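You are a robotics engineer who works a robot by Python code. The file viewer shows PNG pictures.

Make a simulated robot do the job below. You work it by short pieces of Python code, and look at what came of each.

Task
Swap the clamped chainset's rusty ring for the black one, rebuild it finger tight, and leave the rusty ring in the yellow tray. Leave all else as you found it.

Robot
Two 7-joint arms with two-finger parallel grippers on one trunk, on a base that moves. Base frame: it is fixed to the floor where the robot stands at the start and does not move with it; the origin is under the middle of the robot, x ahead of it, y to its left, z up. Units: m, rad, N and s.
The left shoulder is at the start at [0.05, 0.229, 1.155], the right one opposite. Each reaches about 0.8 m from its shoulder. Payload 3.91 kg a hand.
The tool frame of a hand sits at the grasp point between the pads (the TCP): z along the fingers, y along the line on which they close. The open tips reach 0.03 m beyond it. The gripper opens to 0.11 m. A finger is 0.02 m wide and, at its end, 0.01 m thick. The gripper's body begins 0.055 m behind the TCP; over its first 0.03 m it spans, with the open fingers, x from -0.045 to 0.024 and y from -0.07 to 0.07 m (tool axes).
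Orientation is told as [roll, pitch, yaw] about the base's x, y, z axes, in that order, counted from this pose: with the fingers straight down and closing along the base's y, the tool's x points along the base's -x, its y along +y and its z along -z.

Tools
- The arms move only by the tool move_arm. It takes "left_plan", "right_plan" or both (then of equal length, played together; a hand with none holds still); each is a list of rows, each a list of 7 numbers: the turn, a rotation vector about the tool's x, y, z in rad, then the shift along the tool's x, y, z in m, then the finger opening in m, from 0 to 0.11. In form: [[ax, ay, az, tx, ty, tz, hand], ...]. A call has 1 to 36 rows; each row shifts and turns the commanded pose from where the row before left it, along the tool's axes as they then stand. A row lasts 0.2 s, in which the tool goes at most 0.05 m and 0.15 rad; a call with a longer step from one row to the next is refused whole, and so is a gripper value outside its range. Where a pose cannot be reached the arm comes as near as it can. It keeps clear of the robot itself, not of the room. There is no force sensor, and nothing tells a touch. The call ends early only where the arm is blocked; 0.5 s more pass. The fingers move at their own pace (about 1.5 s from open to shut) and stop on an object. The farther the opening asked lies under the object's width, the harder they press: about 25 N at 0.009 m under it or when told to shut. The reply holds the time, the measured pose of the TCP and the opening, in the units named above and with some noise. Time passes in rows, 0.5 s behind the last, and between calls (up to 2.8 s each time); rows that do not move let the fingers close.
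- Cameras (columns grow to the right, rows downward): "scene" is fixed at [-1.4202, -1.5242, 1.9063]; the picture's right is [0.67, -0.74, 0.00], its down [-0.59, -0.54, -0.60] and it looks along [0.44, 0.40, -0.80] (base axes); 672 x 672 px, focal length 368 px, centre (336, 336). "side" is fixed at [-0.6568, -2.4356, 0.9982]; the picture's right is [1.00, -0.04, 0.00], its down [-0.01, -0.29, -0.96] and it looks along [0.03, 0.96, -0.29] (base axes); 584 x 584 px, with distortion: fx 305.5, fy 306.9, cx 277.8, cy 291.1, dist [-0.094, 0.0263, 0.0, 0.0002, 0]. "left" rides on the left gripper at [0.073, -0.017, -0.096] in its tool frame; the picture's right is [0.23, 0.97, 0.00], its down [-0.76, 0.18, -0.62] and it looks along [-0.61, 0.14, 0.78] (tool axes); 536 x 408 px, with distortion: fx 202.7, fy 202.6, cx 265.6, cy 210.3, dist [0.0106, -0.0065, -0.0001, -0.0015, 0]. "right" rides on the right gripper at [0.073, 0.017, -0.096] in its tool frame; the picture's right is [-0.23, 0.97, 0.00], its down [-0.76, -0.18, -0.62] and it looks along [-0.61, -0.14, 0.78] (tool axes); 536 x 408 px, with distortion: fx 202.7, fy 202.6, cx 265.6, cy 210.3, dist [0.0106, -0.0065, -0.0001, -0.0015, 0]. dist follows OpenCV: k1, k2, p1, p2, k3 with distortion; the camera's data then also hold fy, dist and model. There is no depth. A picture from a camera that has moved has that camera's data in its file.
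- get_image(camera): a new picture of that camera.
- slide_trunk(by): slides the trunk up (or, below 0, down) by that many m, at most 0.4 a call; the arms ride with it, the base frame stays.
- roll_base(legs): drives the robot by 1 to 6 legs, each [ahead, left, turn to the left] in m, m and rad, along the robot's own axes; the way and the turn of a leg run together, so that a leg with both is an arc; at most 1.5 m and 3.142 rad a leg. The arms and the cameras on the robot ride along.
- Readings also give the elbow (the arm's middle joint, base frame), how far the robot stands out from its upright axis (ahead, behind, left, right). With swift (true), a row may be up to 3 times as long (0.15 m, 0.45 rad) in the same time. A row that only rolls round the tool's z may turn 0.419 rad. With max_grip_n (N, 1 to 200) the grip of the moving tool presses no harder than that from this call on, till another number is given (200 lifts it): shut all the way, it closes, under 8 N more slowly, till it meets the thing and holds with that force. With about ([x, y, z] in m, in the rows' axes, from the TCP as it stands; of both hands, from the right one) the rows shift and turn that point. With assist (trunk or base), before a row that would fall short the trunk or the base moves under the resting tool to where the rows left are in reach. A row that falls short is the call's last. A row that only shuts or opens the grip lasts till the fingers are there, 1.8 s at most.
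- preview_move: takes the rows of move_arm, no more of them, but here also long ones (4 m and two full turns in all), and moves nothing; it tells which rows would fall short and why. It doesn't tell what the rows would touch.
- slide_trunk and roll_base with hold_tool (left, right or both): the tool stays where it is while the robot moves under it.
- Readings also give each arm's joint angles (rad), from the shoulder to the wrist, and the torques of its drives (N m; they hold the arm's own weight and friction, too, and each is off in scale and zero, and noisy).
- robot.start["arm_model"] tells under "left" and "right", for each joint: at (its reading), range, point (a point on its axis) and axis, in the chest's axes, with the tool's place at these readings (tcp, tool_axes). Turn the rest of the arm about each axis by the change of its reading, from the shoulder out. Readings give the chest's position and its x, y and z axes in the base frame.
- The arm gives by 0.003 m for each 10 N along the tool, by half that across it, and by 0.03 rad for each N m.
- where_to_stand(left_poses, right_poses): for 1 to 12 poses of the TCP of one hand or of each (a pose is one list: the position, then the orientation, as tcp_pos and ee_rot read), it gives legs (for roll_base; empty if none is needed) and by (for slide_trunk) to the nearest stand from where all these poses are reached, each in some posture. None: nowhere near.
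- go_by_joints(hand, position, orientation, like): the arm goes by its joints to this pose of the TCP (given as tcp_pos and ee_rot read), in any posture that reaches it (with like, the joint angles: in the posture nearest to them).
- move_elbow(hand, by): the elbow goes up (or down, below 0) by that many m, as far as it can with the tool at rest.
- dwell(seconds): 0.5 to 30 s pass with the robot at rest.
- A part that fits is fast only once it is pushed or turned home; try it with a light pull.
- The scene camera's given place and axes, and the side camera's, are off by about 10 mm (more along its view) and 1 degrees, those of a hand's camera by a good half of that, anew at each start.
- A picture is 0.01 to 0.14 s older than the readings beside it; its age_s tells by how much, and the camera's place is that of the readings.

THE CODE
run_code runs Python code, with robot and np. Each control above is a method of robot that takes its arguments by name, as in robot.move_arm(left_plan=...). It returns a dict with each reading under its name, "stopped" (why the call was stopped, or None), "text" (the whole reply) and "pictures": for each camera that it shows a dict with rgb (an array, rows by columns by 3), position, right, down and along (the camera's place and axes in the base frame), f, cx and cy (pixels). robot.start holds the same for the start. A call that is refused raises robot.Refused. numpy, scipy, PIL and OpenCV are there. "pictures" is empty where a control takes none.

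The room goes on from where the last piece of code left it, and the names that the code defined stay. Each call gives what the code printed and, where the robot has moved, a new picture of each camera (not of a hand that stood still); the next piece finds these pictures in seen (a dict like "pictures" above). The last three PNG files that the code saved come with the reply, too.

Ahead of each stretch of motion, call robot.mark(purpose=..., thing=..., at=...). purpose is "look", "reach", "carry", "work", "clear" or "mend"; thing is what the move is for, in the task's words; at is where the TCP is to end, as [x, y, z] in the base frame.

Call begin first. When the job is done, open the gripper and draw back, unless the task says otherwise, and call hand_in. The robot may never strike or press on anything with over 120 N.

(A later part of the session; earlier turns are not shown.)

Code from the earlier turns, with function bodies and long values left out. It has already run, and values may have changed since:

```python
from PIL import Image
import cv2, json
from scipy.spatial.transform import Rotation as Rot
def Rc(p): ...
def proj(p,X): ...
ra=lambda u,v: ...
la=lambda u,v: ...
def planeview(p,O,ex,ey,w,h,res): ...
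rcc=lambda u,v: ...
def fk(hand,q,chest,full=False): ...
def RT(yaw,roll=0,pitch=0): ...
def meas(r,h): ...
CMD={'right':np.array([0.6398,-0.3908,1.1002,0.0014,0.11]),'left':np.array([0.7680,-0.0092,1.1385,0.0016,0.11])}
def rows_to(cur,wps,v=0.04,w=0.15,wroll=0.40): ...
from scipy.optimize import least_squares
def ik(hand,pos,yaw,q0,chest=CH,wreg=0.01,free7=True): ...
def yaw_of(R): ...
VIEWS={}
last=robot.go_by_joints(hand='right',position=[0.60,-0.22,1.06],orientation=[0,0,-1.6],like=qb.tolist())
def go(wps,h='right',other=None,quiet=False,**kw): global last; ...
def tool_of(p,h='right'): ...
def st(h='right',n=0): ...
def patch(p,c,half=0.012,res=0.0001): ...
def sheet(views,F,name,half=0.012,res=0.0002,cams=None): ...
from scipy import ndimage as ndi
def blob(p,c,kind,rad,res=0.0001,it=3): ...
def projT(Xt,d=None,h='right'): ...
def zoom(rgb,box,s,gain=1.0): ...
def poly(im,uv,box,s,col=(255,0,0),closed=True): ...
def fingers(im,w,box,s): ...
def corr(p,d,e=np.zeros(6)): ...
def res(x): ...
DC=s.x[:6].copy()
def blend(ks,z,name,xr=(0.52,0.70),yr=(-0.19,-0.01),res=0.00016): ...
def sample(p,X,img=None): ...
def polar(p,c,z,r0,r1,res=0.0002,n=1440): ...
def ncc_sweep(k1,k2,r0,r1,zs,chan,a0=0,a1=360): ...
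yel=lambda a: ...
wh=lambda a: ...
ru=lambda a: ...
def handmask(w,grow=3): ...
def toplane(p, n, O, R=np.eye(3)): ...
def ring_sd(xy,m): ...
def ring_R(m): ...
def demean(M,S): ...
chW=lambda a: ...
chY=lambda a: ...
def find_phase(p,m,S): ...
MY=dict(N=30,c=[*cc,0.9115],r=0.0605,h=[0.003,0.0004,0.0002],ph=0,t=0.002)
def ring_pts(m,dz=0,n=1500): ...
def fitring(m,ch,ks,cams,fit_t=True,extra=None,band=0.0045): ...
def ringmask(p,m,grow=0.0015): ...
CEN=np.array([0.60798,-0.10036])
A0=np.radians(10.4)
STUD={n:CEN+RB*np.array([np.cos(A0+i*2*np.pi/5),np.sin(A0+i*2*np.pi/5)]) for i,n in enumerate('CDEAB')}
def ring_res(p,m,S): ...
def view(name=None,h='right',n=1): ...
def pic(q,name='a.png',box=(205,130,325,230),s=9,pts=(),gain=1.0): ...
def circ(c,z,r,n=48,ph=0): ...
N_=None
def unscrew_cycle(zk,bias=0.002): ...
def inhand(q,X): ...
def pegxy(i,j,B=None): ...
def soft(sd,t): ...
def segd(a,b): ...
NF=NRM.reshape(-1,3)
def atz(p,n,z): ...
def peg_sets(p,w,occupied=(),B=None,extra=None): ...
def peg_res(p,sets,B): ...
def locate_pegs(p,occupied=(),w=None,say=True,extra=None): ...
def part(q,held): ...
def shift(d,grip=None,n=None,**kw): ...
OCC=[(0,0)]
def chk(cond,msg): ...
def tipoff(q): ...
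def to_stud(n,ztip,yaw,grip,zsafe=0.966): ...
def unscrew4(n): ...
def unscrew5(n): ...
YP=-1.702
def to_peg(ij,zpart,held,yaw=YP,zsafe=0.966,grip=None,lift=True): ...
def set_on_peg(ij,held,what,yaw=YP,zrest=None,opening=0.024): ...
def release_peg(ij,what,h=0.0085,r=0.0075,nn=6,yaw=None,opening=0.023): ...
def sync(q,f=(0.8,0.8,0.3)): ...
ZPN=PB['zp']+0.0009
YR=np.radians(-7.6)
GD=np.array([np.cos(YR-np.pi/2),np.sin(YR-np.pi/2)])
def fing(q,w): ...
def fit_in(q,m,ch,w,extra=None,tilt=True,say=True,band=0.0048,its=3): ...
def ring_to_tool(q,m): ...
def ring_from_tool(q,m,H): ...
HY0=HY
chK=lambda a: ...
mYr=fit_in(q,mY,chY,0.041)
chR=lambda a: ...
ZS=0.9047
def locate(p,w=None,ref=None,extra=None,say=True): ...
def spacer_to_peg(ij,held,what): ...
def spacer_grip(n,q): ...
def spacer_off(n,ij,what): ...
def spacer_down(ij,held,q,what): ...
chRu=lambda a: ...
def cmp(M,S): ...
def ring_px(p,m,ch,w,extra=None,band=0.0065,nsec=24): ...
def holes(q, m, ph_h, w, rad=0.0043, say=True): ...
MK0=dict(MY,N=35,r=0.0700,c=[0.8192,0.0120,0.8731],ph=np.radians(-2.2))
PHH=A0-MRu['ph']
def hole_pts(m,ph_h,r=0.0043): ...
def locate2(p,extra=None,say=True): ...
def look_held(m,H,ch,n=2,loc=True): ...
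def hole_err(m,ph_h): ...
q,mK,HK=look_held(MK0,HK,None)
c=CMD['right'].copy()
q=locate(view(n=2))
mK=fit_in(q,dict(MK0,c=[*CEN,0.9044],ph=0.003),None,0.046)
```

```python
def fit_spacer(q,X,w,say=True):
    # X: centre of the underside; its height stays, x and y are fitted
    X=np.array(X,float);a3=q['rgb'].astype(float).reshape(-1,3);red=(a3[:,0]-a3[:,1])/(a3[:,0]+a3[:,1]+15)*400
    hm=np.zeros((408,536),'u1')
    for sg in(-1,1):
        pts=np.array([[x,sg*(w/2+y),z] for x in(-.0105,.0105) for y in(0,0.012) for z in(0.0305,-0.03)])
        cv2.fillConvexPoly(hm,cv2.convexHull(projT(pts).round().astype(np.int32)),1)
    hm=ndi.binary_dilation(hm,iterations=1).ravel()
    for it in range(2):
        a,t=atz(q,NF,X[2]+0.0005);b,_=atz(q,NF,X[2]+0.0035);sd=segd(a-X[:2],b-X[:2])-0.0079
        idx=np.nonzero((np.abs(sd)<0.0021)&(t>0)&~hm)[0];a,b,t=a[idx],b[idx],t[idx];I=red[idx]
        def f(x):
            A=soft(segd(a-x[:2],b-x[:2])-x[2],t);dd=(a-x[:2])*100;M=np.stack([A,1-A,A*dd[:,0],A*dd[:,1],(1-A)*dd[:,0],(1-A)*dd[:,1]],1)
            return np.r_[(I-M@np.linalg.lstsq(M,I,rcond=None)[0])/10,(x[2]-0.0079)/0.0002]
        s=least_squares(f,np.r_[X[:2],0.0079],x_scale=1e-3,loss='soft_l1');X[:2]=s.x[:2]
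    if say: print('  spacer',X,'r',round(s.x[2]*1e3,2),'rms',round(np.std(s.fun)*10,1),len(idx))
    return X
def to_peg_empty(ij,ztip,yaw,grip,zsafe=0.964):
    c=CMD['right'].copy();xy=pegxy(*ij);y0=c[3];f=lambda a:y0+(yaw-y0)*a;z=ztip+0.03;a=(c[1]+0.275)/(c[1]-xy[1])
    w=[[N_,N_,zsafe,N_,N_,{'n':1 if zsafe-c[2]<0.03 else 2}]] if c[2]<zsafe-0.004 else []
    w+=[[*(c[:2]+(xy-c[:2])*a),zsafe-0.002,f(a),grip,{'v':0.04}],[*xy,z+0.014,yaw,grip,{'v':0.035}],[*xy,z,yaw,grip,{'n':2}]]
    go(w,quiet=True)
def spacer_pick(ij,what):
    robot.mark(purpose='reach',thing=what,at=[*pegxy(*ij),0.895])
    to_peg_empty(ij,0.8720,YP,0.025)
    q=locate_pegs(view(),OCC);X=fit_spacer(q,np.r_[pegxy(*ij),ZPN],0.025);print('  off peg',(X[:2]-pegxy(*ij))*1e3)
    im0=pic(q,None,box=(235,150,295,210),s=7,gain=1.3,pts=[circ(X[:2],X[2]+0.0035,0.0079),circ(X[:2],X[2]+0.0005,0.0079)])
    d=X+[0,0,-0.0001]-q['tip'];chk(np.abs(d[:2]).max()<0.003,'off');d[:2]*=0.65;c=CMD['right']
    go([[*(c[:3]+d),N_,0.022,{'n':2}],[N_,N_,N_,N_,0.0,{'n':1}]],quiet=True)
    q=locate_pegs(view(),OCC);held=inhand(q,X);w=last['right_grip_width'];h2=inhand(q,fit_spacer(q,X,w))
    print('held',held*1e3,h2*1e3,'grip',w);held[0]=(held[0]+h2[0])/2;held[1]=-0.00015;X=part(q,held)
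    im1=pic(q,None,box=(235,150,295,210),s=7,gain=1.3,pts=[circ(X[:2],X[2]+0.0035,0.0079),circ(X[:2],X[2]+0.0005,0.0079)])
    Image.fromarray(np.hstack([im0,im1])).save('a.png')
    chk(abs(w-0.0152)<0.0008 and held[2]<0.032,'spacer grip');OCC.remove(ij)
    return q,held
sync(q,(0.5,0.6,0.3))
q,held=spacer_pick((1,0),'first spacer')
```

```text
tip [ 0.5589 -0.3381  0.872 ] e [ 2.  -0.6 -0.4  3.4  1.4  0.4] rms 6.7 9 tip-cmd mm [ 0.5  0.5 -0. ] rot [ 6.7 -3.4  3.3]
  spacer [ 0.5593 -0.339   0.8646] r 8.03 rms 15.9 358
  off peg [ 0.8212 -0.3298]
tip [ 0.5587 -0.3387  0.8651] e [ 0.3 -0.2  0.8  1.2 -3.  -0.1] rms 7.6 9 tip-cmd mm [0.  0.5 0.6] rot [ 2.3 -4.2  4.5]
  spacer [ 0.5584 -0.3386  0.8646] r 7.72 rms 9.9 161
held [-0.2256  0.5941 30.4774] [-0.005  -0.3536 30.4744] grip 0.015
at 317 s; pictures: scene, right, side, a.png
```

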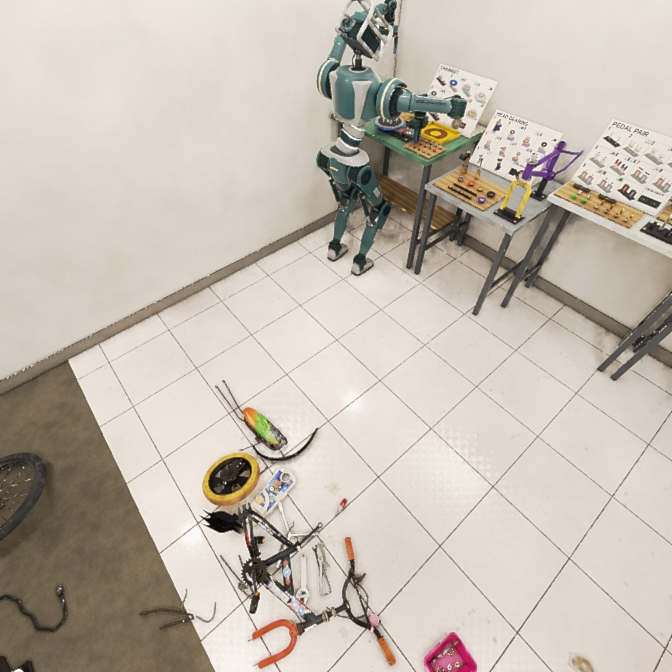

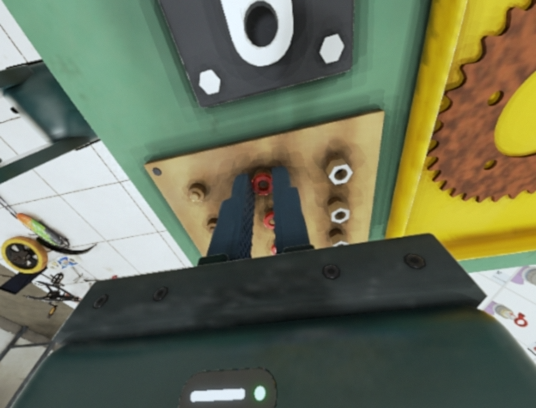

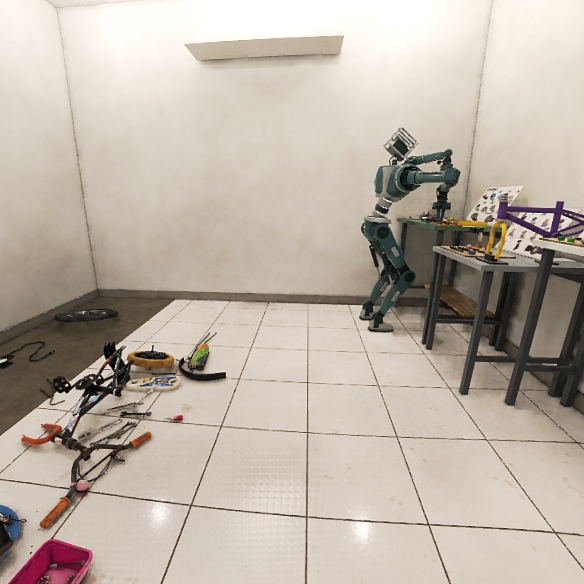

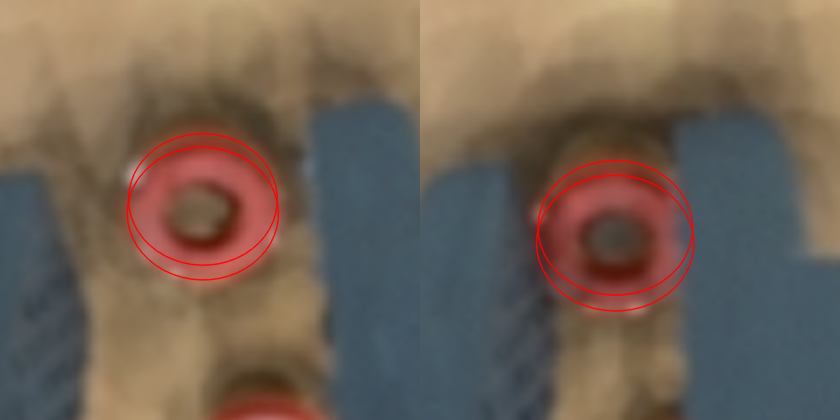

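```python
ZT=0.9228
def carry_to_stud(n,held,zpart,yaw,zsafe=0.966):
    c=CMD['right'].copy();xy=STUD[n]-(RT(yaw)@held)[:2];y0=c[3];f=lambda a:y0+(yaw-y0)*a;z=zpart+held[2]
    go([[N_,N_,c[2]+0.006,N_,N_,{'n':1}],[N_,N_,c[2]+0.022,N_,N_,{'n':1}],[*(c[:2]+(xy-c[:2])*0.25),zsafe-0.003,f(0.28),N_,{'v':0.04}],[xy[0],xy[1]-0.008,zsafe+0.003,f(0.97),N_,{'v':0.04}],[*xy,zsafe-0.001,yaw,N_,{'n':1}],[*xy,z,yaw,N_,{'n':2}]],quiet=True)
def spacer_on(n,held,what):
    robot.mark(purpose='carry',thing=what+' onto its stud',at=[*STUD[n],0.935])
    carry_to_stud(n,held,ZT+0.0045,YP)
    ims=[]
    def lk():
        q=locate(view());X=part(q,held);w=last['right_grip_width'];h2=inhand(q,fit_spacer(q,X,w,say=False))
        print('  part-stud',np.round((X-np.r_[STUD[n],ZT])*1e3,2),'in hand now',np.round((h2-held)*1e3,2),w,last['right_joint torques'])
        ims.append(pic(q,None,box=(238,150,292,205),s=6,gain=1.3,pts=[circ(STUD[n],ZT,0.003)]));Image.fromarray(np.hstack(ims)).save('b.png')
        chk(abs(w-0.0152)<0.0008,'lost');return q,X,h2
    q,X,h2=lk();d=np.r_[STUD[n],ZT]-X;chk(abs(h2[0]-held[0])<0.0008 and np.abs(d[:2]).max()<0.004 and d[2]<-0.0005,'hover')
    for it in range(2):
        if np.hypot(*d[:2])<0.0009: break
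        shift(np.r_[d[:2]*0.7,min(0,(d[2]+0.001)*0.6)],n=1,quiet=True);q,X,h2=lk();d=np.r_[STUD[n],ZT]-X
    shift(np.r_[d[:2]*0.6,d[2]-0.0045],n=3,quiet=True);q,X,h2=lk()
    chk(X[2]<ZT-0.0025 and abs(h2[0]-held[0])<0.0009,'not over the tip')
    d=np.r_[STUD[n],ZS-0.0004]-X;d[:2]*=0.4;shift(d,n=4,quiet=True);q,X,h2=lk()
    chk(X[2]<ZS+0.0013,'not down')
    robot.mark(purpose='clear',thing=what+' on its stud',at=[*STUD[n],0.964])
    go([[N_,N_,N_,N_,0.024,{'n':1}],[N_,N_,0.945,N_,N_,{'n':1}],[N_,N_,0.964,N_,N_,{'n':1}]],quiet=True)
    q=locate(view());pic(q,'c.png',box=(230,135,300,205),s=7,gain=1.3,pts=[circ(STUD[n],ZS+0.0035,0.0079)]);return q
q=spacer_on('A',held,'first spacer')
```

```text
tip [ 0.5786 -0.1312  0.9272] e [ 0.7 -1.8 -0.2 -1.6  2.5 -1.1] rms 10.9 5715 tip-cmd mm [ 0.1  0.1 -0.6] rot [ 2.1 -0.5  3.1]
  part-stud [0.09 0.13 3.93] in hand now [ 0.42 -0.41  0.  ] 0.0149 [11.38, -0.82, 5.04, -1.13, -0.08, -0.09, 0.0]
tip [ 0.5787 -0.1308  0.9197] e [ 1.6 -1.2 -0.6 -1.6  2.2 -1.2] rms 10.3 6104 tip-cmd mm [0.2 0.6 0.3] rot [ 2.4 -0.2  2.8]
  part-stud [ 0.12  0.54 -3.62] in hand now [ 0.17 -1.13  0.  ] 0.0149 [12.02, -0.78, 5.23, -0.58, -0.01, -0.02, -0.03]
tip [ 0.5792 -0.1314  0.9056] e [ 0.7 -0.7 -0.4 -0.3  3.3 -2.3] rms 10.8 6914 tip-cmd mm [0.7 0.2 1.2] rot [0.9 0.5 2.6]
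  part-stud [  0.62  -0.09 -17.65] in hand now [ 1.68 -0.5   0.  ] 0.0149 [11.32, -0.09, 4.89, -0.61, -0.07, -0.11, -0.09]
tip [ 0.5791 -0.1329  0.934 ] e [ 0.9 -1.2  0.   0.3  3.5 -1.1] rms 9.9 5443 tip-cmd mm [ 0.6 -1.3 -0. ] rot [1.7 0.1 3.2]
at 324 s; pictures: scene, right, side, b.png, c.png
```

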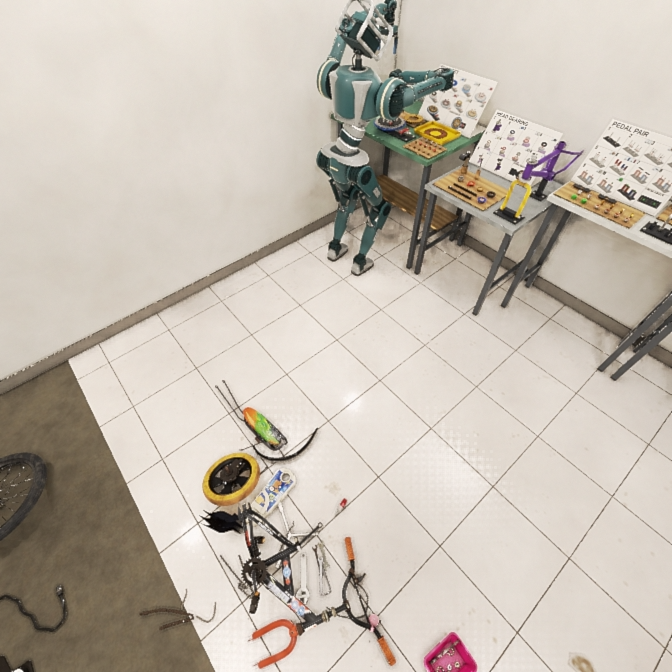

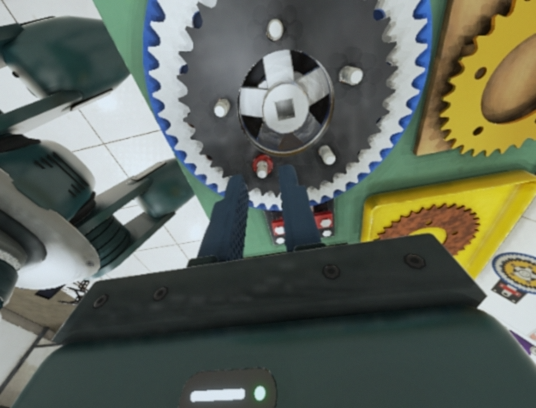

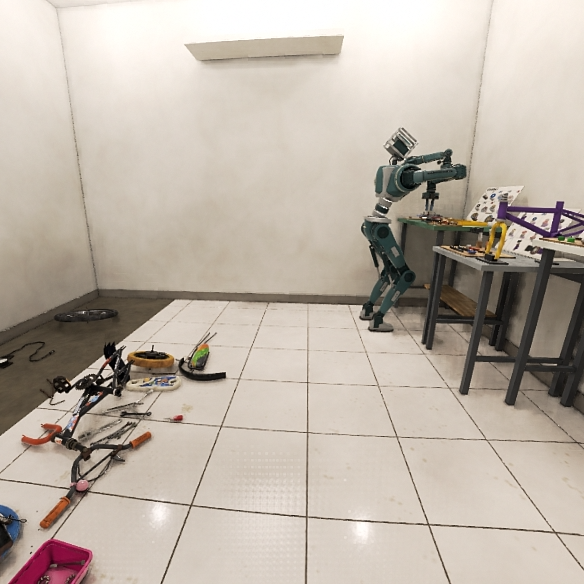

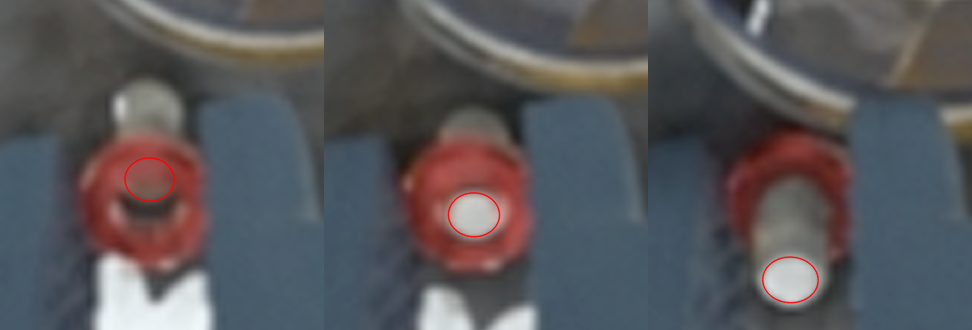

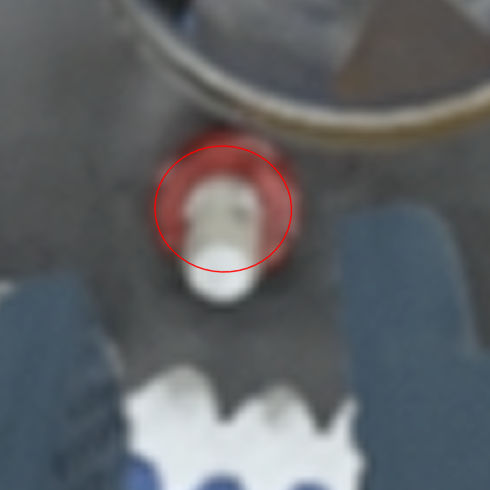

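```python
q,held=spacer_pick((1,1),'second spacer')
q=spacer_on('B',held,'second spacer')
q,held=spacer_pick((1,2),'third spacer')
q=spacer_on('E',held,'third spacer')
```

```text
tip [ 0.5555 -0.3744  0.8727] e [ 1.7 -0.1 -0.2  2.1  1.9  1.8] rms 7.6 12 tip-cmd mm [ 1.8 -0.   0.7] rot [2.9 0.1 4.8]
  spacer [ 0.5544 -0.3736  0.8646] r 8.11 rms 13.1 365
  off peg [0.6649 0.7989]
tip [ 0.5543 -0.3737  0.8648] e [0.2 0.7 1.4 1.3 2.9 0.2] rms 8.7 13 tip-cmd mm [1.3 0.1 1. ] rot [4.  0.8 4.8]
  spacer [ 0.5544 -0.3738  0.8646] r 8.0 rms 10.2 167
held [ 0.1704  0.043  30.1773] [-0.0206  0.0591 30.1766] grip 0.0149
tip [ 0.6287 -0.1385  0.927 ] e [ 1.5 -0.3 -0.3  0.1  2.1 -1.5] rms 14.1 6007 tip-cmd mm [ 0.2 -0.3 -0.5] rot [0.9 1.7 3.3]
  part-stud [ 0.21 -0.31  4.03] in hand now [-0.41  0.95 -0.  ] 0.0149 [12.84, -0.54, 5.48, -0.55, -0.09, -0.1, -0.03]
tip [ 0.6291 -0.1386  0.9189] e [-0.  -0.8  0.1 -0.5  2.8 -3.1] rms 16.0 6423 tip-cmd mm [ 0.7 -0.6 -0. ] rot [2.2 1.  3.4]
  part-stud [ 0.56 -0.38 -4.08] in hand now [-0.66  0.97 -0.  ] 0.0149 [12.72, -0.04, 5.46, -0.94, -0.13, 0.01, -0.02]
tip [ 0.6284 -0.1389  0.9056] e [ 1.9 -0.8 -0.3 -0.6  3.3 -2.7] rms 18.0 7200 tip-cmd mm [ 0.2 -1.   1.1] rot [1.9 0.7 3.8]
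  part-stud [ -0.1   -0.69 -17.4 ] in hand now [-0.54  0.8  -0.  ] 0.0149 [11.77, -0.61, 4.23, -1.02, -0.11, -0.02, -0.12]
tip [ 0.6282 -0.1386  0.932 ] e [ 1.   0.2 -1.1 -0.9  2.  -0.9] rms 14.3 5727 tip-cmd mm [ 0.  -0.8 -2. ] rot [ 1.7 -0.2  3.9]
tip [ 0.5493 -0.4109  0.8733] e [ 0.1  0.4 -0.2  2.8  0.4 -1.1] rms 8.0 14 tip-cmd mm [ 0.3 -0.8  1.3] rot [ 4.4 -0.8  5.4]
  spacer [ 0.5486 -0.4096  0.8646] r 8.13 rms 11.1 366
  off peg [-0.3585  0.5356]
tip [ 0.5489 -0.4104  0.8637] e [ 0.3 -0.4  0.2  3.4  1.5 -0.8] rms 7.6 13 tip-cmd mm [ 0.3 -1.2  0.5] rot [ 5.4 -0.2  4.5]
  spacer [ 0.5492 -0.4094  0.8646] r 7.92 rms 10.3 170
held [ 0.8082 -0.3265 29.1327] [ 1.0428  0.2319 29.1337] grip 0.015
tip [ 0.5689 -0.083   0.9262] e [ 0.9 -0.2 -1.1 -1.3  3.7  0.1] rms 11.6 8418 tip-cmd mm [-0.4 -0.2 -0.2] rot [-0.1  1.1  3.2]
  part-stud [-0.37 -0.21  4.28] in hand now [ 0.01  0.54 -0.  ] 0.015 [12.02, 0.05, 5.33, -0.6, -0.07, 0.0, -0.02]
tip [ 0.5697 -0.0833  0.9176] e [ 0.8 -0.8 -0.1 -2.1  4.4 -2. ] rms 12.1 9209 tip-cmd mm [ 0.2 -0.7 -0. ] rot [0.3 1.1 3.7]
  part-stud [ 0.41 -0.57 -4.32] in hand now [-0.23  0.04 -0.  ] 0.015 [11.75, -0.53, 5.01, -0.97, -0.1, -0.07, -0.09]
tip [ 0.5693 -0.0825  0.9055] e [ 0.1 -0.2  0.3 -1.1  4.4  0.3] rms 12.6 10398 tip-cmd mm [-0.1 -0.1  2. ] rot [0.6 1.3 4.1]
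  part-stud [ -0.06   0.27 -16.46] in hand now [ 1.15 -0.1   0.  ] 0.015 [10.22, -0.95, 4.09, -0.93, -0.2, -0.19, 0.01]
Traceback (most recent call last):
  File "code80", line 5, in <module>
    q=spacer_on('E',held,'third spacer')
  File "code79", line 22, in spacer_on
    chk(X[2]<ZS+0.0013,'not down')
    ~~~^^^^^^^^^^^^^^^^^^^^^^^^^^^
  File "code39", line 4, in chk
    if not cond: raise RuntimeError(msg)
                 ^^^^^^^^^^^^^^^^^^^^^^^
RuntimeError: not down
at 342 s; pictures: scene, right, side, c.png, a.png, b.png
```

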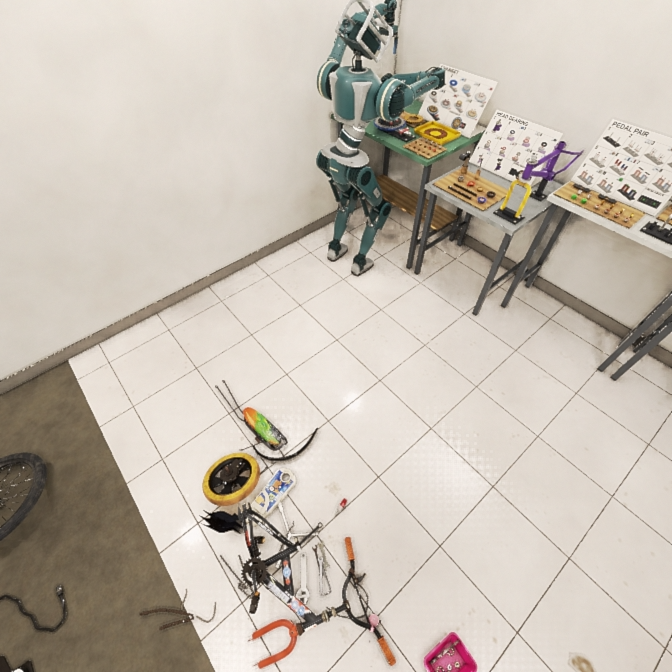

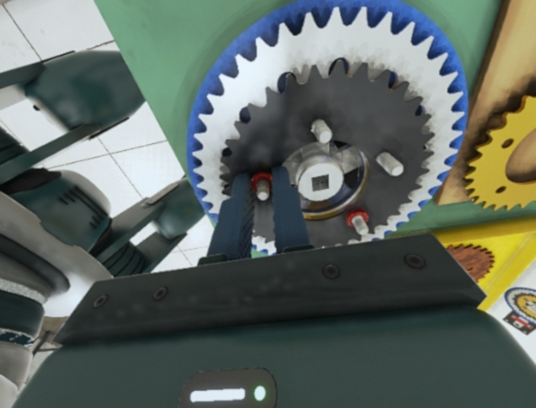

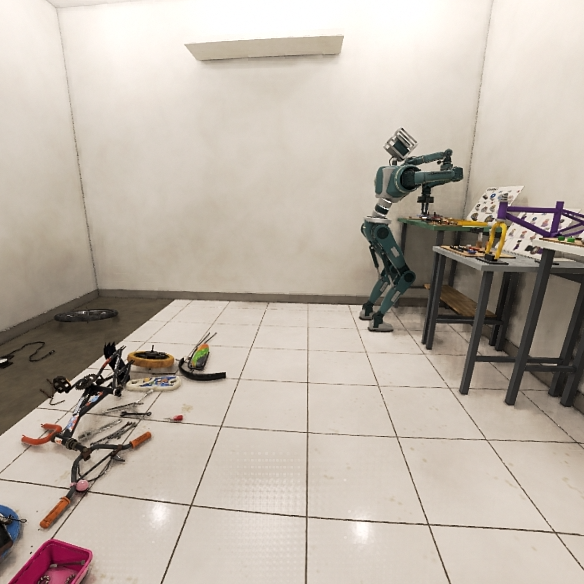

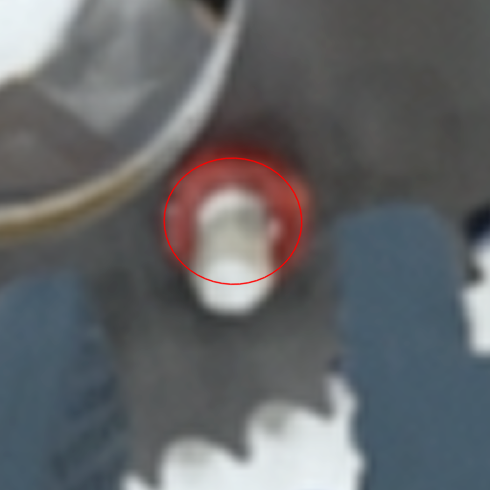

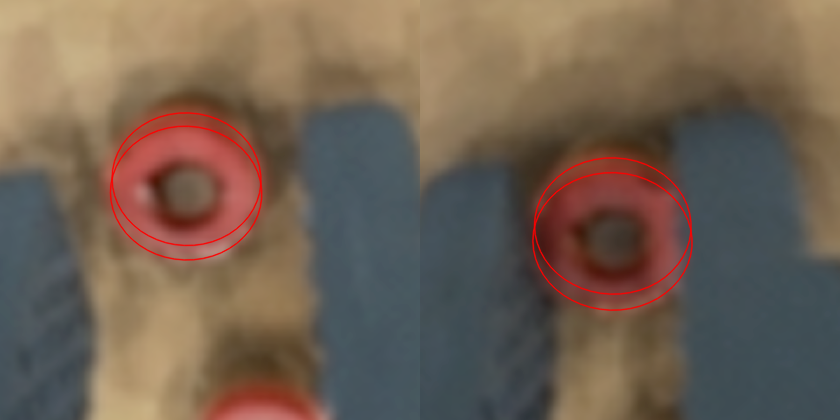

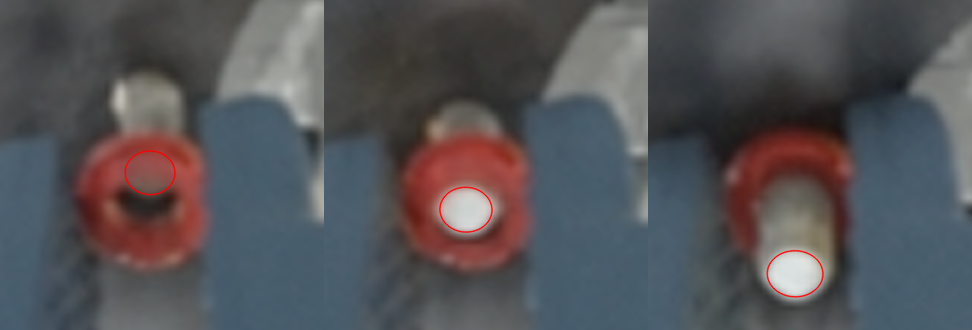

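```python
def spacer_release(n,what):
    robot.mark(purpose='clear',thing=what+' on its stud',at=[*STUD[n],0.964])
    go([[N_,N_,N_,N_,0.024,{'n':1}],[N_,N_,0.945,N_,N_,{'n':1}],[N_,N_,0.964,N_,N_,{'n':1}]],quiet=True)
    q=locate(view());pic(q,'c.png',box=(230,135,300,205),s=7,gain=1.3,pts=[circ(STUD[n],ZS+0.0035,0.0079)]);return q
def spacer_on(n,held,what):
    robot.mark(purpose='carry',thing=what+' onto its stud',at=[*STUD[n],0.935])
    carry_to_stud(n,held,ZT+0.0045,YP)
    ims=[]
    def lk():
        q=locate(view());X=part(q,held);w=last['right_grip_width'];h2=inhand(q,fit_spacer(q,X,w,say=False))
        print('  part-stud',np.round((X-np.r_[STUD[n],ZT])*1e3,2),'in hand now',np.round((h2-held)*1e3,2),w,last['right_joint torques'])
        ims.append(pic(q,None,box=(238,150,292,205),s=6,gain=1.3,pts=[circ(STUD[n],ZT,0.003)]));Image.fromarray(np.hstack(ims)).save('b.png')
        chk(abs(w-0.0152)<0.0008,'lost');return q,X,h2
    q,X,h2=lk();d=np.r_[STUD[n],ZT]-X;chk(abs(h2[0]-held[0])<0.0008 and np.abs(d[:2]).max()<0.004 and d[2]<-0.0005,'hover')
    for it in range(2):
        if np.hypot(*d[:2])<0.0009: break
        shift(np.r_[d[:2]*0.7,min(0,(d[2]+0.001)*0.6)],n=1,quiet=True);q,X,h2=lk();d=np.r_[STUD[n],ZT]-X
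    shift(np.r_[d[:2]*0.6,d[2]-0.0045],n=3,quiet=True);q,X,h2=lk()
    chk(X[2]<ZT-0.0025 and abs(h2[0]-held[0])<0.0012,'not over the tip')
    d=np.r_[STUD[n],ZS]-X;d[2]=max(d[2],0.9050-q['tip'][2]);d[:2]*=0.4;shift(d,n=4,quiet=True);q,X,h2=lk()
    chk(X[2]<ZS+0.0025,'not down')
    return spacer_release(n,what)
q=spacer_release('E','third spacer')
print(tipoff(q))
q,held=spacer_pick((1,3),'fourth spacer')
q=spacer_on('C',held,'fourth spacer')
q,held=spacer_pick((1,4),'fifth spacer')
q=spacer_on('D',held,'fifth spacer')
```

```text
tip [ 0.569  -0.0828  0.9332] e [ 1.9 -1.1  0.8 -2.3  2.9 -2. ] rms 10.9 7954 tip-cmd mm [-0.4 -0.4 -0.8] rot [ 0.2 -0.2  4. ]
[-0.0004 -0.0004 -0.0008]
tip [ 0.5442 -0.4453  0.871 ] e [ 0.4 -0.3  0.9  2.5  2.1 -0.8] rms 7.8 15 tip-cmd mm [-0.1  0.6 -1. ] rot [3.  1.2 4.8]
  spacer [ 0.5446 -0.4454  0.8646] r 7.98 rms 19.4 361
  off peg [0.2999 0.4874]
tip [ 0.5453 -0.4454  0.8653] e [ 0.1  0.4 -0.9  4.4  2.6 -1.3] rms 8.8 14 tip-cmd mm [ 0.8  0.6 -0.3] rot [5.9 0.5 4.4]
  spacer [ 0.5455 -0.4461  0.8646] r 7.98 rms 9.9 163
held [-0.1186 -0.7618 30.6379] [-0.6605  0.312  30.6334] grip 0.0148
tip [ 0.6503 -0.0928  0.9285] e [ 0.1 -0.2 -0.7 -1.5  3.1 -2. ] rms 12.8 6400 tip-cmd mm [-0.1 -0.6  0.5] rot [0.3 1.3 3.4]
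  part-stud [-0.06 -0.6   5.02] in hand now [-0.15  0.72 -0.  ] 0.0148 [13.51, -0.17, 5.56, -1.0, -0.03, -0.08, -0.02]
tip [ 0.6505 -0.0928  0.9181] e [ 1.9 -0.5 -0.9 -2.6  1.9 -1.8] rms 13.5 7063 tip-cmd mm [ 0.  -0.9 -0.3] rot [-0.3  1.7  3.6]
  part-stud [ 0.08 -0.56 -5.33] in hand now [-0.58  1.06 -0.  ] 0.0148 [13.21, 0.06, 5.37, -1.17, -0.05, 0.01, -0.02]
tip [ 0.6505 -0.0928  0.9059] e [ 1.3 -1.  -1.1 -0.7  1.9 -2.9] rms 12.9 7970 tip-cmd mm [ 0.1 -1.1  0.3] rot [0.9 0.2 3.9]
  part-stud [  0.11  -0.51 -17.5 ] in hand now [0.63 0.12 0.  ] 0.0148 [13.32, -0.19, 5.5, -0.66, -0.01, -0.07, -0.05]
tip [ 0.6504 -0.0937  0.9339] e [ 0.2 -1.3 -0.8 -3.1  0.3 -4.3] rms 12.9 6009 tip-cmd mm [ 0.  -2.  -0.1] rot [ 0.9 -0.5  4.1]
tip [ 0.5401 -0.4817  0.872 ] e [-0.9 -0.7  0.3  1.6 -0.4 -0.2] rms 8.8 14 tip-cmd mm [ 0.5 -0.1 -0. ] rot [ 3.3 -1.3  5. ]
  spacer [ 0.5393 -0.4815  0.8646] r 8.17 rms 11.0 367
  off peg [-0.1938  0.1159]
tip [ 0.5397 -0.4811  0.8648] e [ 0.3 -0.7 -0.4  3.9  2.1 -0.5] rms 9.2 13 tip-cmd mm [0.7 0.4 0.3] rot [5.6 0.6 3. ]
  spacer [ 0.5396 -0.4818  0.8646] r 7.86 rms 9.6 158
held [-0.4357 -0.3443 30.228 ] [-0.6527  0.0051 30.2263] grip 0.0149
tip [ 0.6132 -0.0581  0.9274] e [ 1.3 -0.5 -0.7 -1.4  1.2 -1. ] rms 12.9 4892 tip-cmd mm [-0.6 -0.8 -0.1] rot [0.1 0.9 2.8]
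  part-stud [-0.65 -0.77  4.39] in hand now [ 0.45 -0.23  0.  ] 0.0149 [13.11, 0.27, 5.43, -1.15, -0.06, -0.06, -0.05]
tip [ 0.6139 -0.0588  0.9254] e [ 2.1 -1.  -1.3 -2.3  3.2 -1. ] rms 13.0 5040 tip-cmd mm [-0.4 -2.  -0.1] rot [-0.2  0.5  2.9]
  part-stud [ 0.04 -1.44  2.36] in hand now [ 0.55 -0.41  0.  ] 0.0149 [12.67, 0.75, 5.46, -0.88, -0.04, -0.04, -0.12]
tip [ 0.6148 -0.0574  0.9244] e [ 1.8 -1.1 -1.1 -1.5  2.8 -0.9] rms 12.7 4965 tip-cmd mm [ 0.5 -1.6 -0.3] rot [-0.1  0.9  3.2]
  part-stud [ 0.88 -0.1   1.37] in hand now [ 0.35 -0.12  0.  ] 0.0149 [12.3, 0.79, 5.71, -1.08, 0.01, -0.02, -0.09]
tip [ 0.6136 -0.0567  0.9181] e [ 1.2 -1.  -0.4 -1.   2.  -1.9] rms 11.6 5136 tip-cmd mm [-0.1 -1.  -0.7] rot [0.5 1.  3. ]
  part-stud [-0.25  0.61 -4.89] in hand now [ 0.18 -0.3   0.  ] 0.0149 [13.5, 0.72, 5.74, -0.79, 0.06, 0.01, -0.06]
tip [ 0.6133 -0.057   0.9054] e [ 1.1 -0.9 -1.4 -0.7  3.4 -1.3] rms 11.9 5702 tip-cmd mm [-0.6 -1.  -0.3] rot [ 1.  -0.2  2.4]
  part-stud [ -0.59   0.35 -17.65] in hand now [-0.71  0.22 -0.  ] 0.0149 [12.85, 0.62, 5.25, -0.21, 0.2, -0.04, -0.08]
tip [ 0.6141 -0.0572  0.9336] e [-0.  -1.3 -0.1 -1.   0.4 -2. ] rms 13.7 4557 tip-cmd mm [ 0.2 -1.2 -0.4] rot [1.1 0.1 2.5]
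at 367 s; pictures: scene, right, side, a.png, b.png, c.png
```

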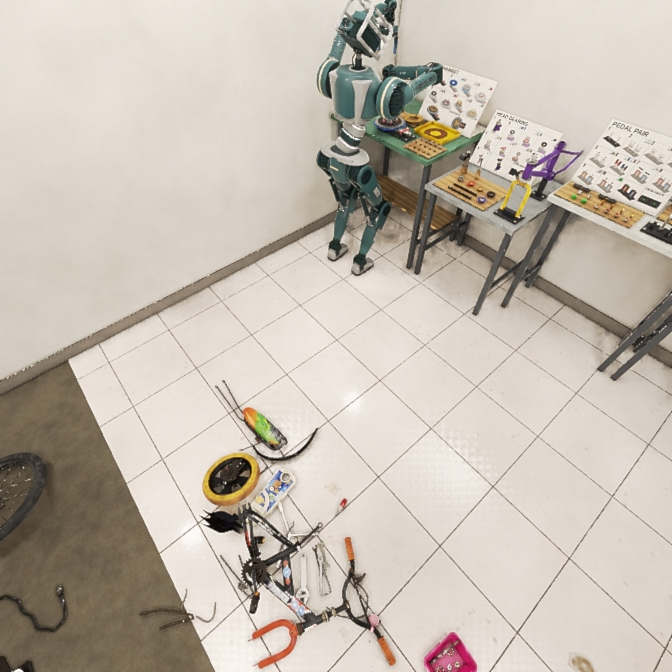

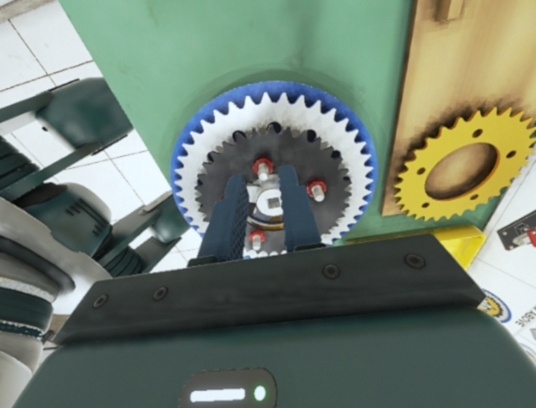

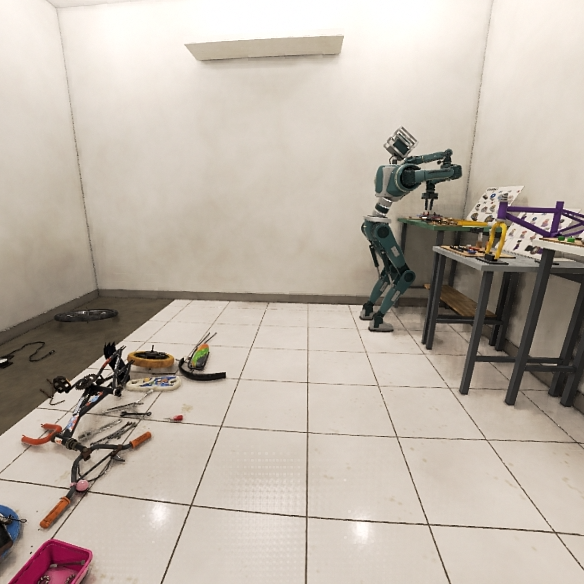

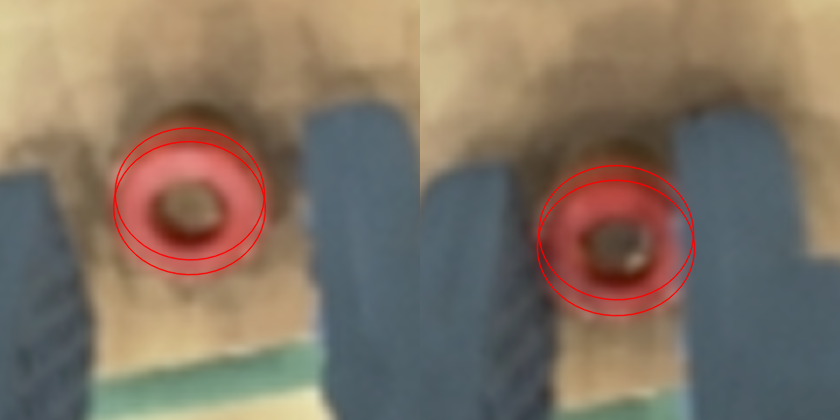

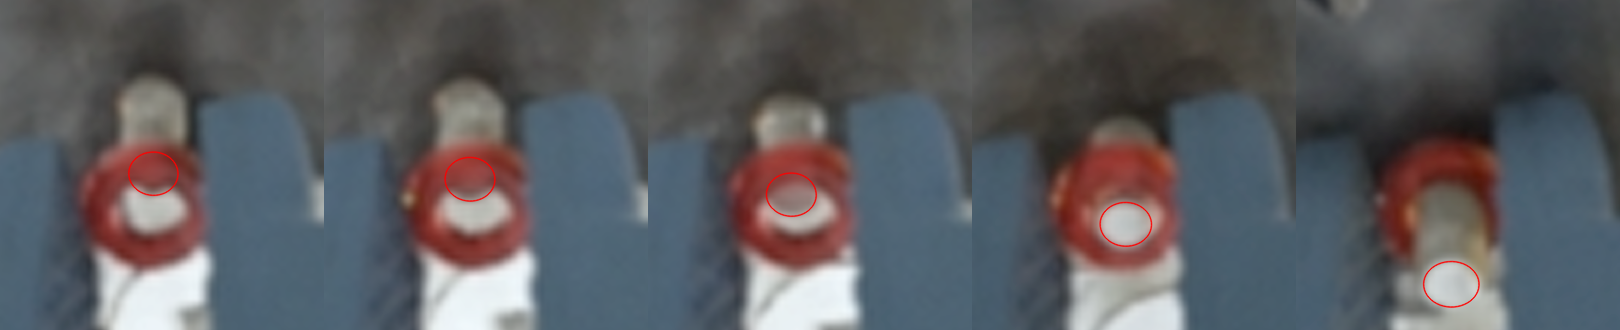

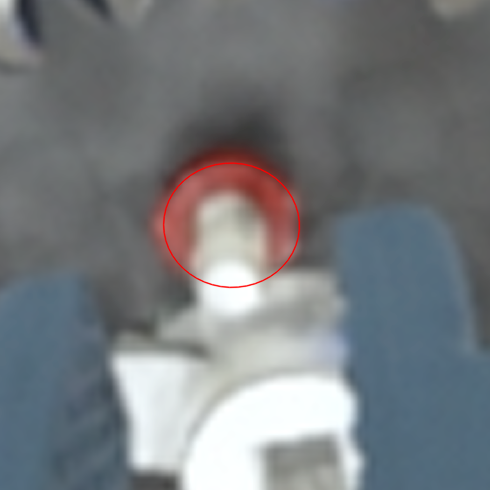

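```python
ks=[k for k,v in VIEWS.items() if 'cmd' in v and np.hypot(*(v['cmd'][:2]-STUD['C']))<0.005 and v['cmd'][2]>0.96]
qc=locate(VIEWS[ks[-1]]);ims=[]
for qq,ns in((qc,'EDCAB'),(q,'EDCAB')):
    row=[]
    for n in ns:
        u=proj(qq,np.r_[STUD[n],0.909]).round().astype(int);b=(u[0]-20,u[1]-20,u[0]+20,u[1]+20)
        row.append(pic(qq,None,box=b,s=6,pts=[circ(STUD[n],0.9087,0.0079)],gain=1.2))
    ims.append(np.hstack(row))
Image.fromarray(np.vstack(ims)).save('b.png')
sync(q,(0.3,0.6,0.0))
gy=np.array([0.7958,-0.1505])+0.0478*GD
robot.mark(purpose='reach',thing='yellow ring',at=[*gy,0.898])
go([[0.74,-0.158,0.962,YR-0.35,0.038,{'v':0.04}],[*gy,0.925,YR,0.041,{'v':0.03}],[*gy,0.909,YR,0.041,{'n':2}]])
q=corr(view(n=2),DC);mY=fit_in(q,mYr,chY,0.041)
```

```text
tip [ 0.6504 -0.0937  0.9339] e [ 0.2 -1.3 -0.8 -3.1  0.3 -4.3] rms 12.9 6009 tip-cmd mm [ 0.  -2.  -0.1] rot [ 0.9 -0.5  4.1]
t 370.6 rows 14 cmd [ 0.7895 -0.1979  0.909  -0.1326  0.041 ] grip 0.0411 tcp [0.7892, -0.1968, 0.9089] [0.0, 0.002, -0.135] 
   q [1.553, 0.393, -1.724, 1.351, -1.55, 1.412, -2.049] tau [16.76, 0.21, 5.38, -0.22, 0.02, 0.07, 0.03]
ring c [ 0.7951 -0.1514  0.8719] ph deg 4.54 tilt mrad [2.6 0.2] rms 6.4
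at 371 s; pictures: scene, right, side, b.png
```

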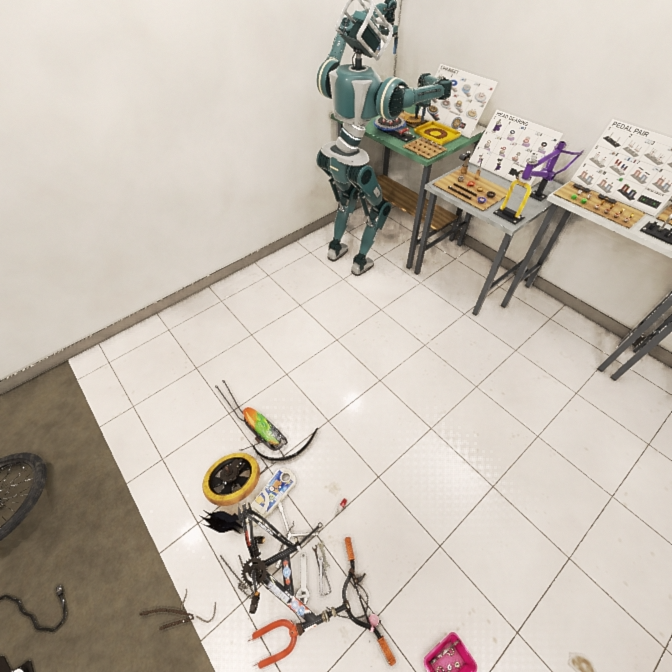

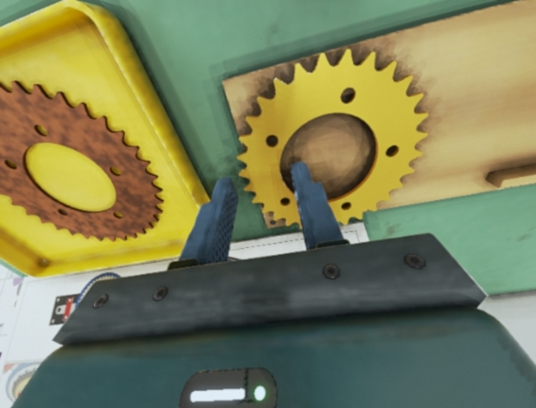

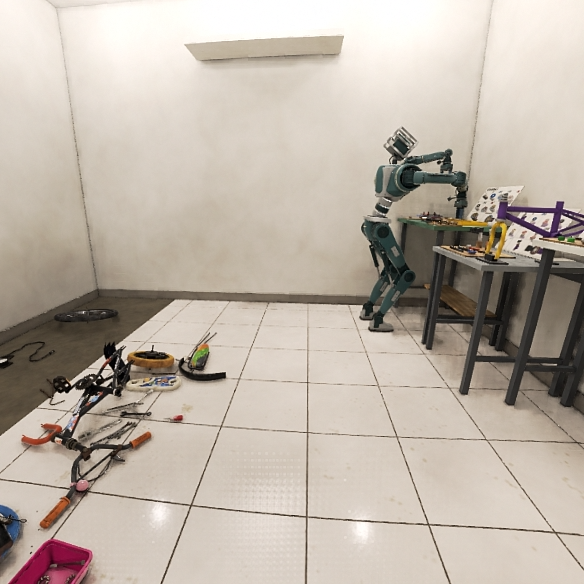

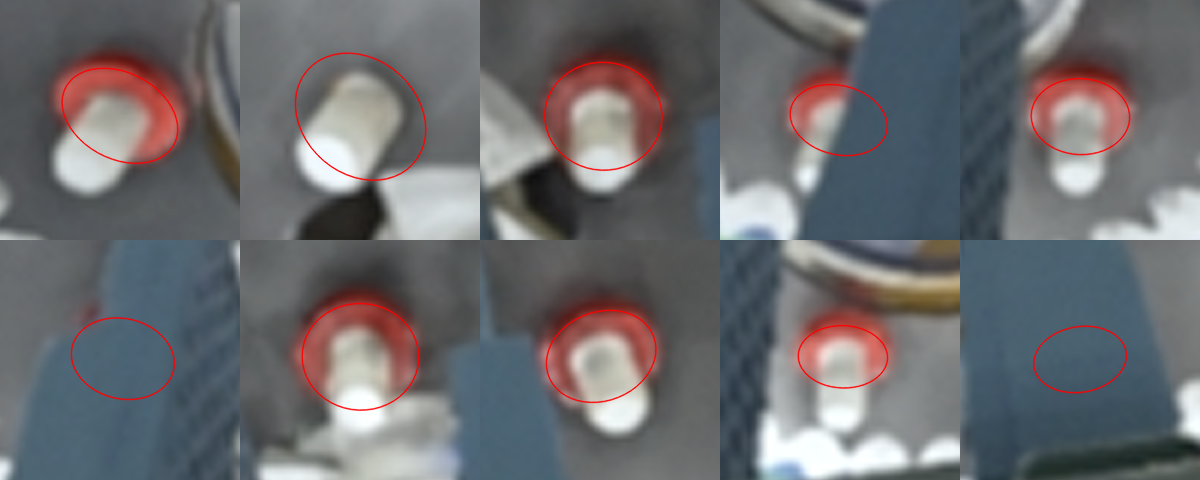

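```python
gy=np.array(mY['c'][:2])+0.0478*GD
tip=q['tcp']+q['Rt'][:,2]*0.03
d=np.r_[gy,mY['c'][2]-0.0046]-tip;print(d);d[:2]*=0.7
c=CMD['right']
go([[*(c[:3]+d),N_,0.038,{'n':2}],[N_,N_,N_,N_,0.0,{'n':1}]])
q=corr(view(n=2),DC);mY=fit_in(q,mY,chY,last['right_grip_width']);HY=ring_to_tool(q,mY)
print(HY[0]*1e3,HY0[0]*1e3,Rot.from_matrix(HY[1]).as_euler('zyx'),Rot.from_matrix(HY0[1]).as_euler('zyx'))
chk(abs(last['right_grip_width']-0.0312)<0.001 and np.abs(HY[0]-HY0[0]).max()<0.0017,'grip')
yy=YR+(MY['ph']-mY['ph'])
t_=np.r_[CEN,0.9320]-RT(yy)@HY[0];print(yy,t_)
robot.mark(purpose='carry',thing='yellow ring onto the studs',at=[t_[0],t_[1],0.937])
go([[N_,N_,0.908,N_,N_,{'n':2}],[0.786,-0.197,0.935,N_,N_,{'n':1}],[0.768,-0.192,0.962,N_,N_,{'n':1}],[t_[0]+0.012,t_[1]-0.003,0.968,yy,N_,{'v':0.035}],[t_[0],t_[1],0.965,yy,N_,{'n':1}],[*t_,yy,N_,{'n':2}]])
PHY=A0-MY['ph']
q,mY,HY=look_held(MY,HY,chY);E=hole_err(mY,PHY);holes(q,mY,PHY,0.0312)
pic(q,'a.png',box=(255,70,435,235),s=6,pts=hole_pts(mY,PHY)+[circ(STUD[n],0.9228,0.003) for n in 'ABCDE']);
```

```text
[-0.0005 -0.001  -0.0119]
t 372.0 rows 3 cmd [ 0.7891 -0.1986  0.8971 -0.1326  0.    ] grip 0.0309 tcp [0.7891, -0.1986, 0.8995] [0.0, 0.004, -0.135] 
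   q [1.534, 0.391, -1.731, 1.347, -1.562, 1.395, -2.047] tau [16.34, 0.17, 5.62, -0.17, 0.07, 0.0, -0.04]
ring c [ 0.7955 -0.1518  0.8732] ph deg 4.69 tilt mrad [4.4 0.8] rms 6.7
[-0.1784 47.6053 25.4266] [-0.0895 47.5961 25.3647] [-2.9245  0.0023  3.1371] [-2.927   0.0013  3.1373]
-0.13628014235107372 [ 0.6013 -0.1475  0.9574]
t 374.7 rows 12 cmd [ 0.6013 -0.1475  0.9574 -0.1363  0.    ] grip 0.031 tcp [0.5995, -0.1458, 0.9594] [-0.002, 0.004, -0.135] 
   q [1.688, 0.45, -1.707, 2.079, -1.515, 1.447, -1.388] tau [12.35, 0.23, 5.44, -0.74, -0.04, -0.1, -0.07]
tip [ 0.6009 -0.147   0.9286] e [ 0.1 -0.2 -0.1 -3.3 -1.  -1.3] 5901 bolts [-0.02 -0.18 -0.14 -0.05] tip-cmd mm [-0.4  0.5  1.2] rot [-4.5  3.5  0.4]
ring c [ 0.6075 -0.0998  0.9329] ph deg 4.71 tilt mrad [1.2 1.3] rms 10.2 slip mm [0.1  0.01 0.06]
hole-stud mm [[-0.5, 0.7], [-0.7, 0.5], [-0.6, 0.4], [-0.4, 0.4], [-0.3, 0.6]]
  hole 0 off mm [0.27 0.18] r 3.88
  hole 1 off mm [0.05 0.31] r 3.91
  hole 2 off mm [-0.06  0.06] r 3.92
  hole 3 off mm [-0.52  0.03] r 3.53
at 375 s; pictures: scene, right, side, a.png
```

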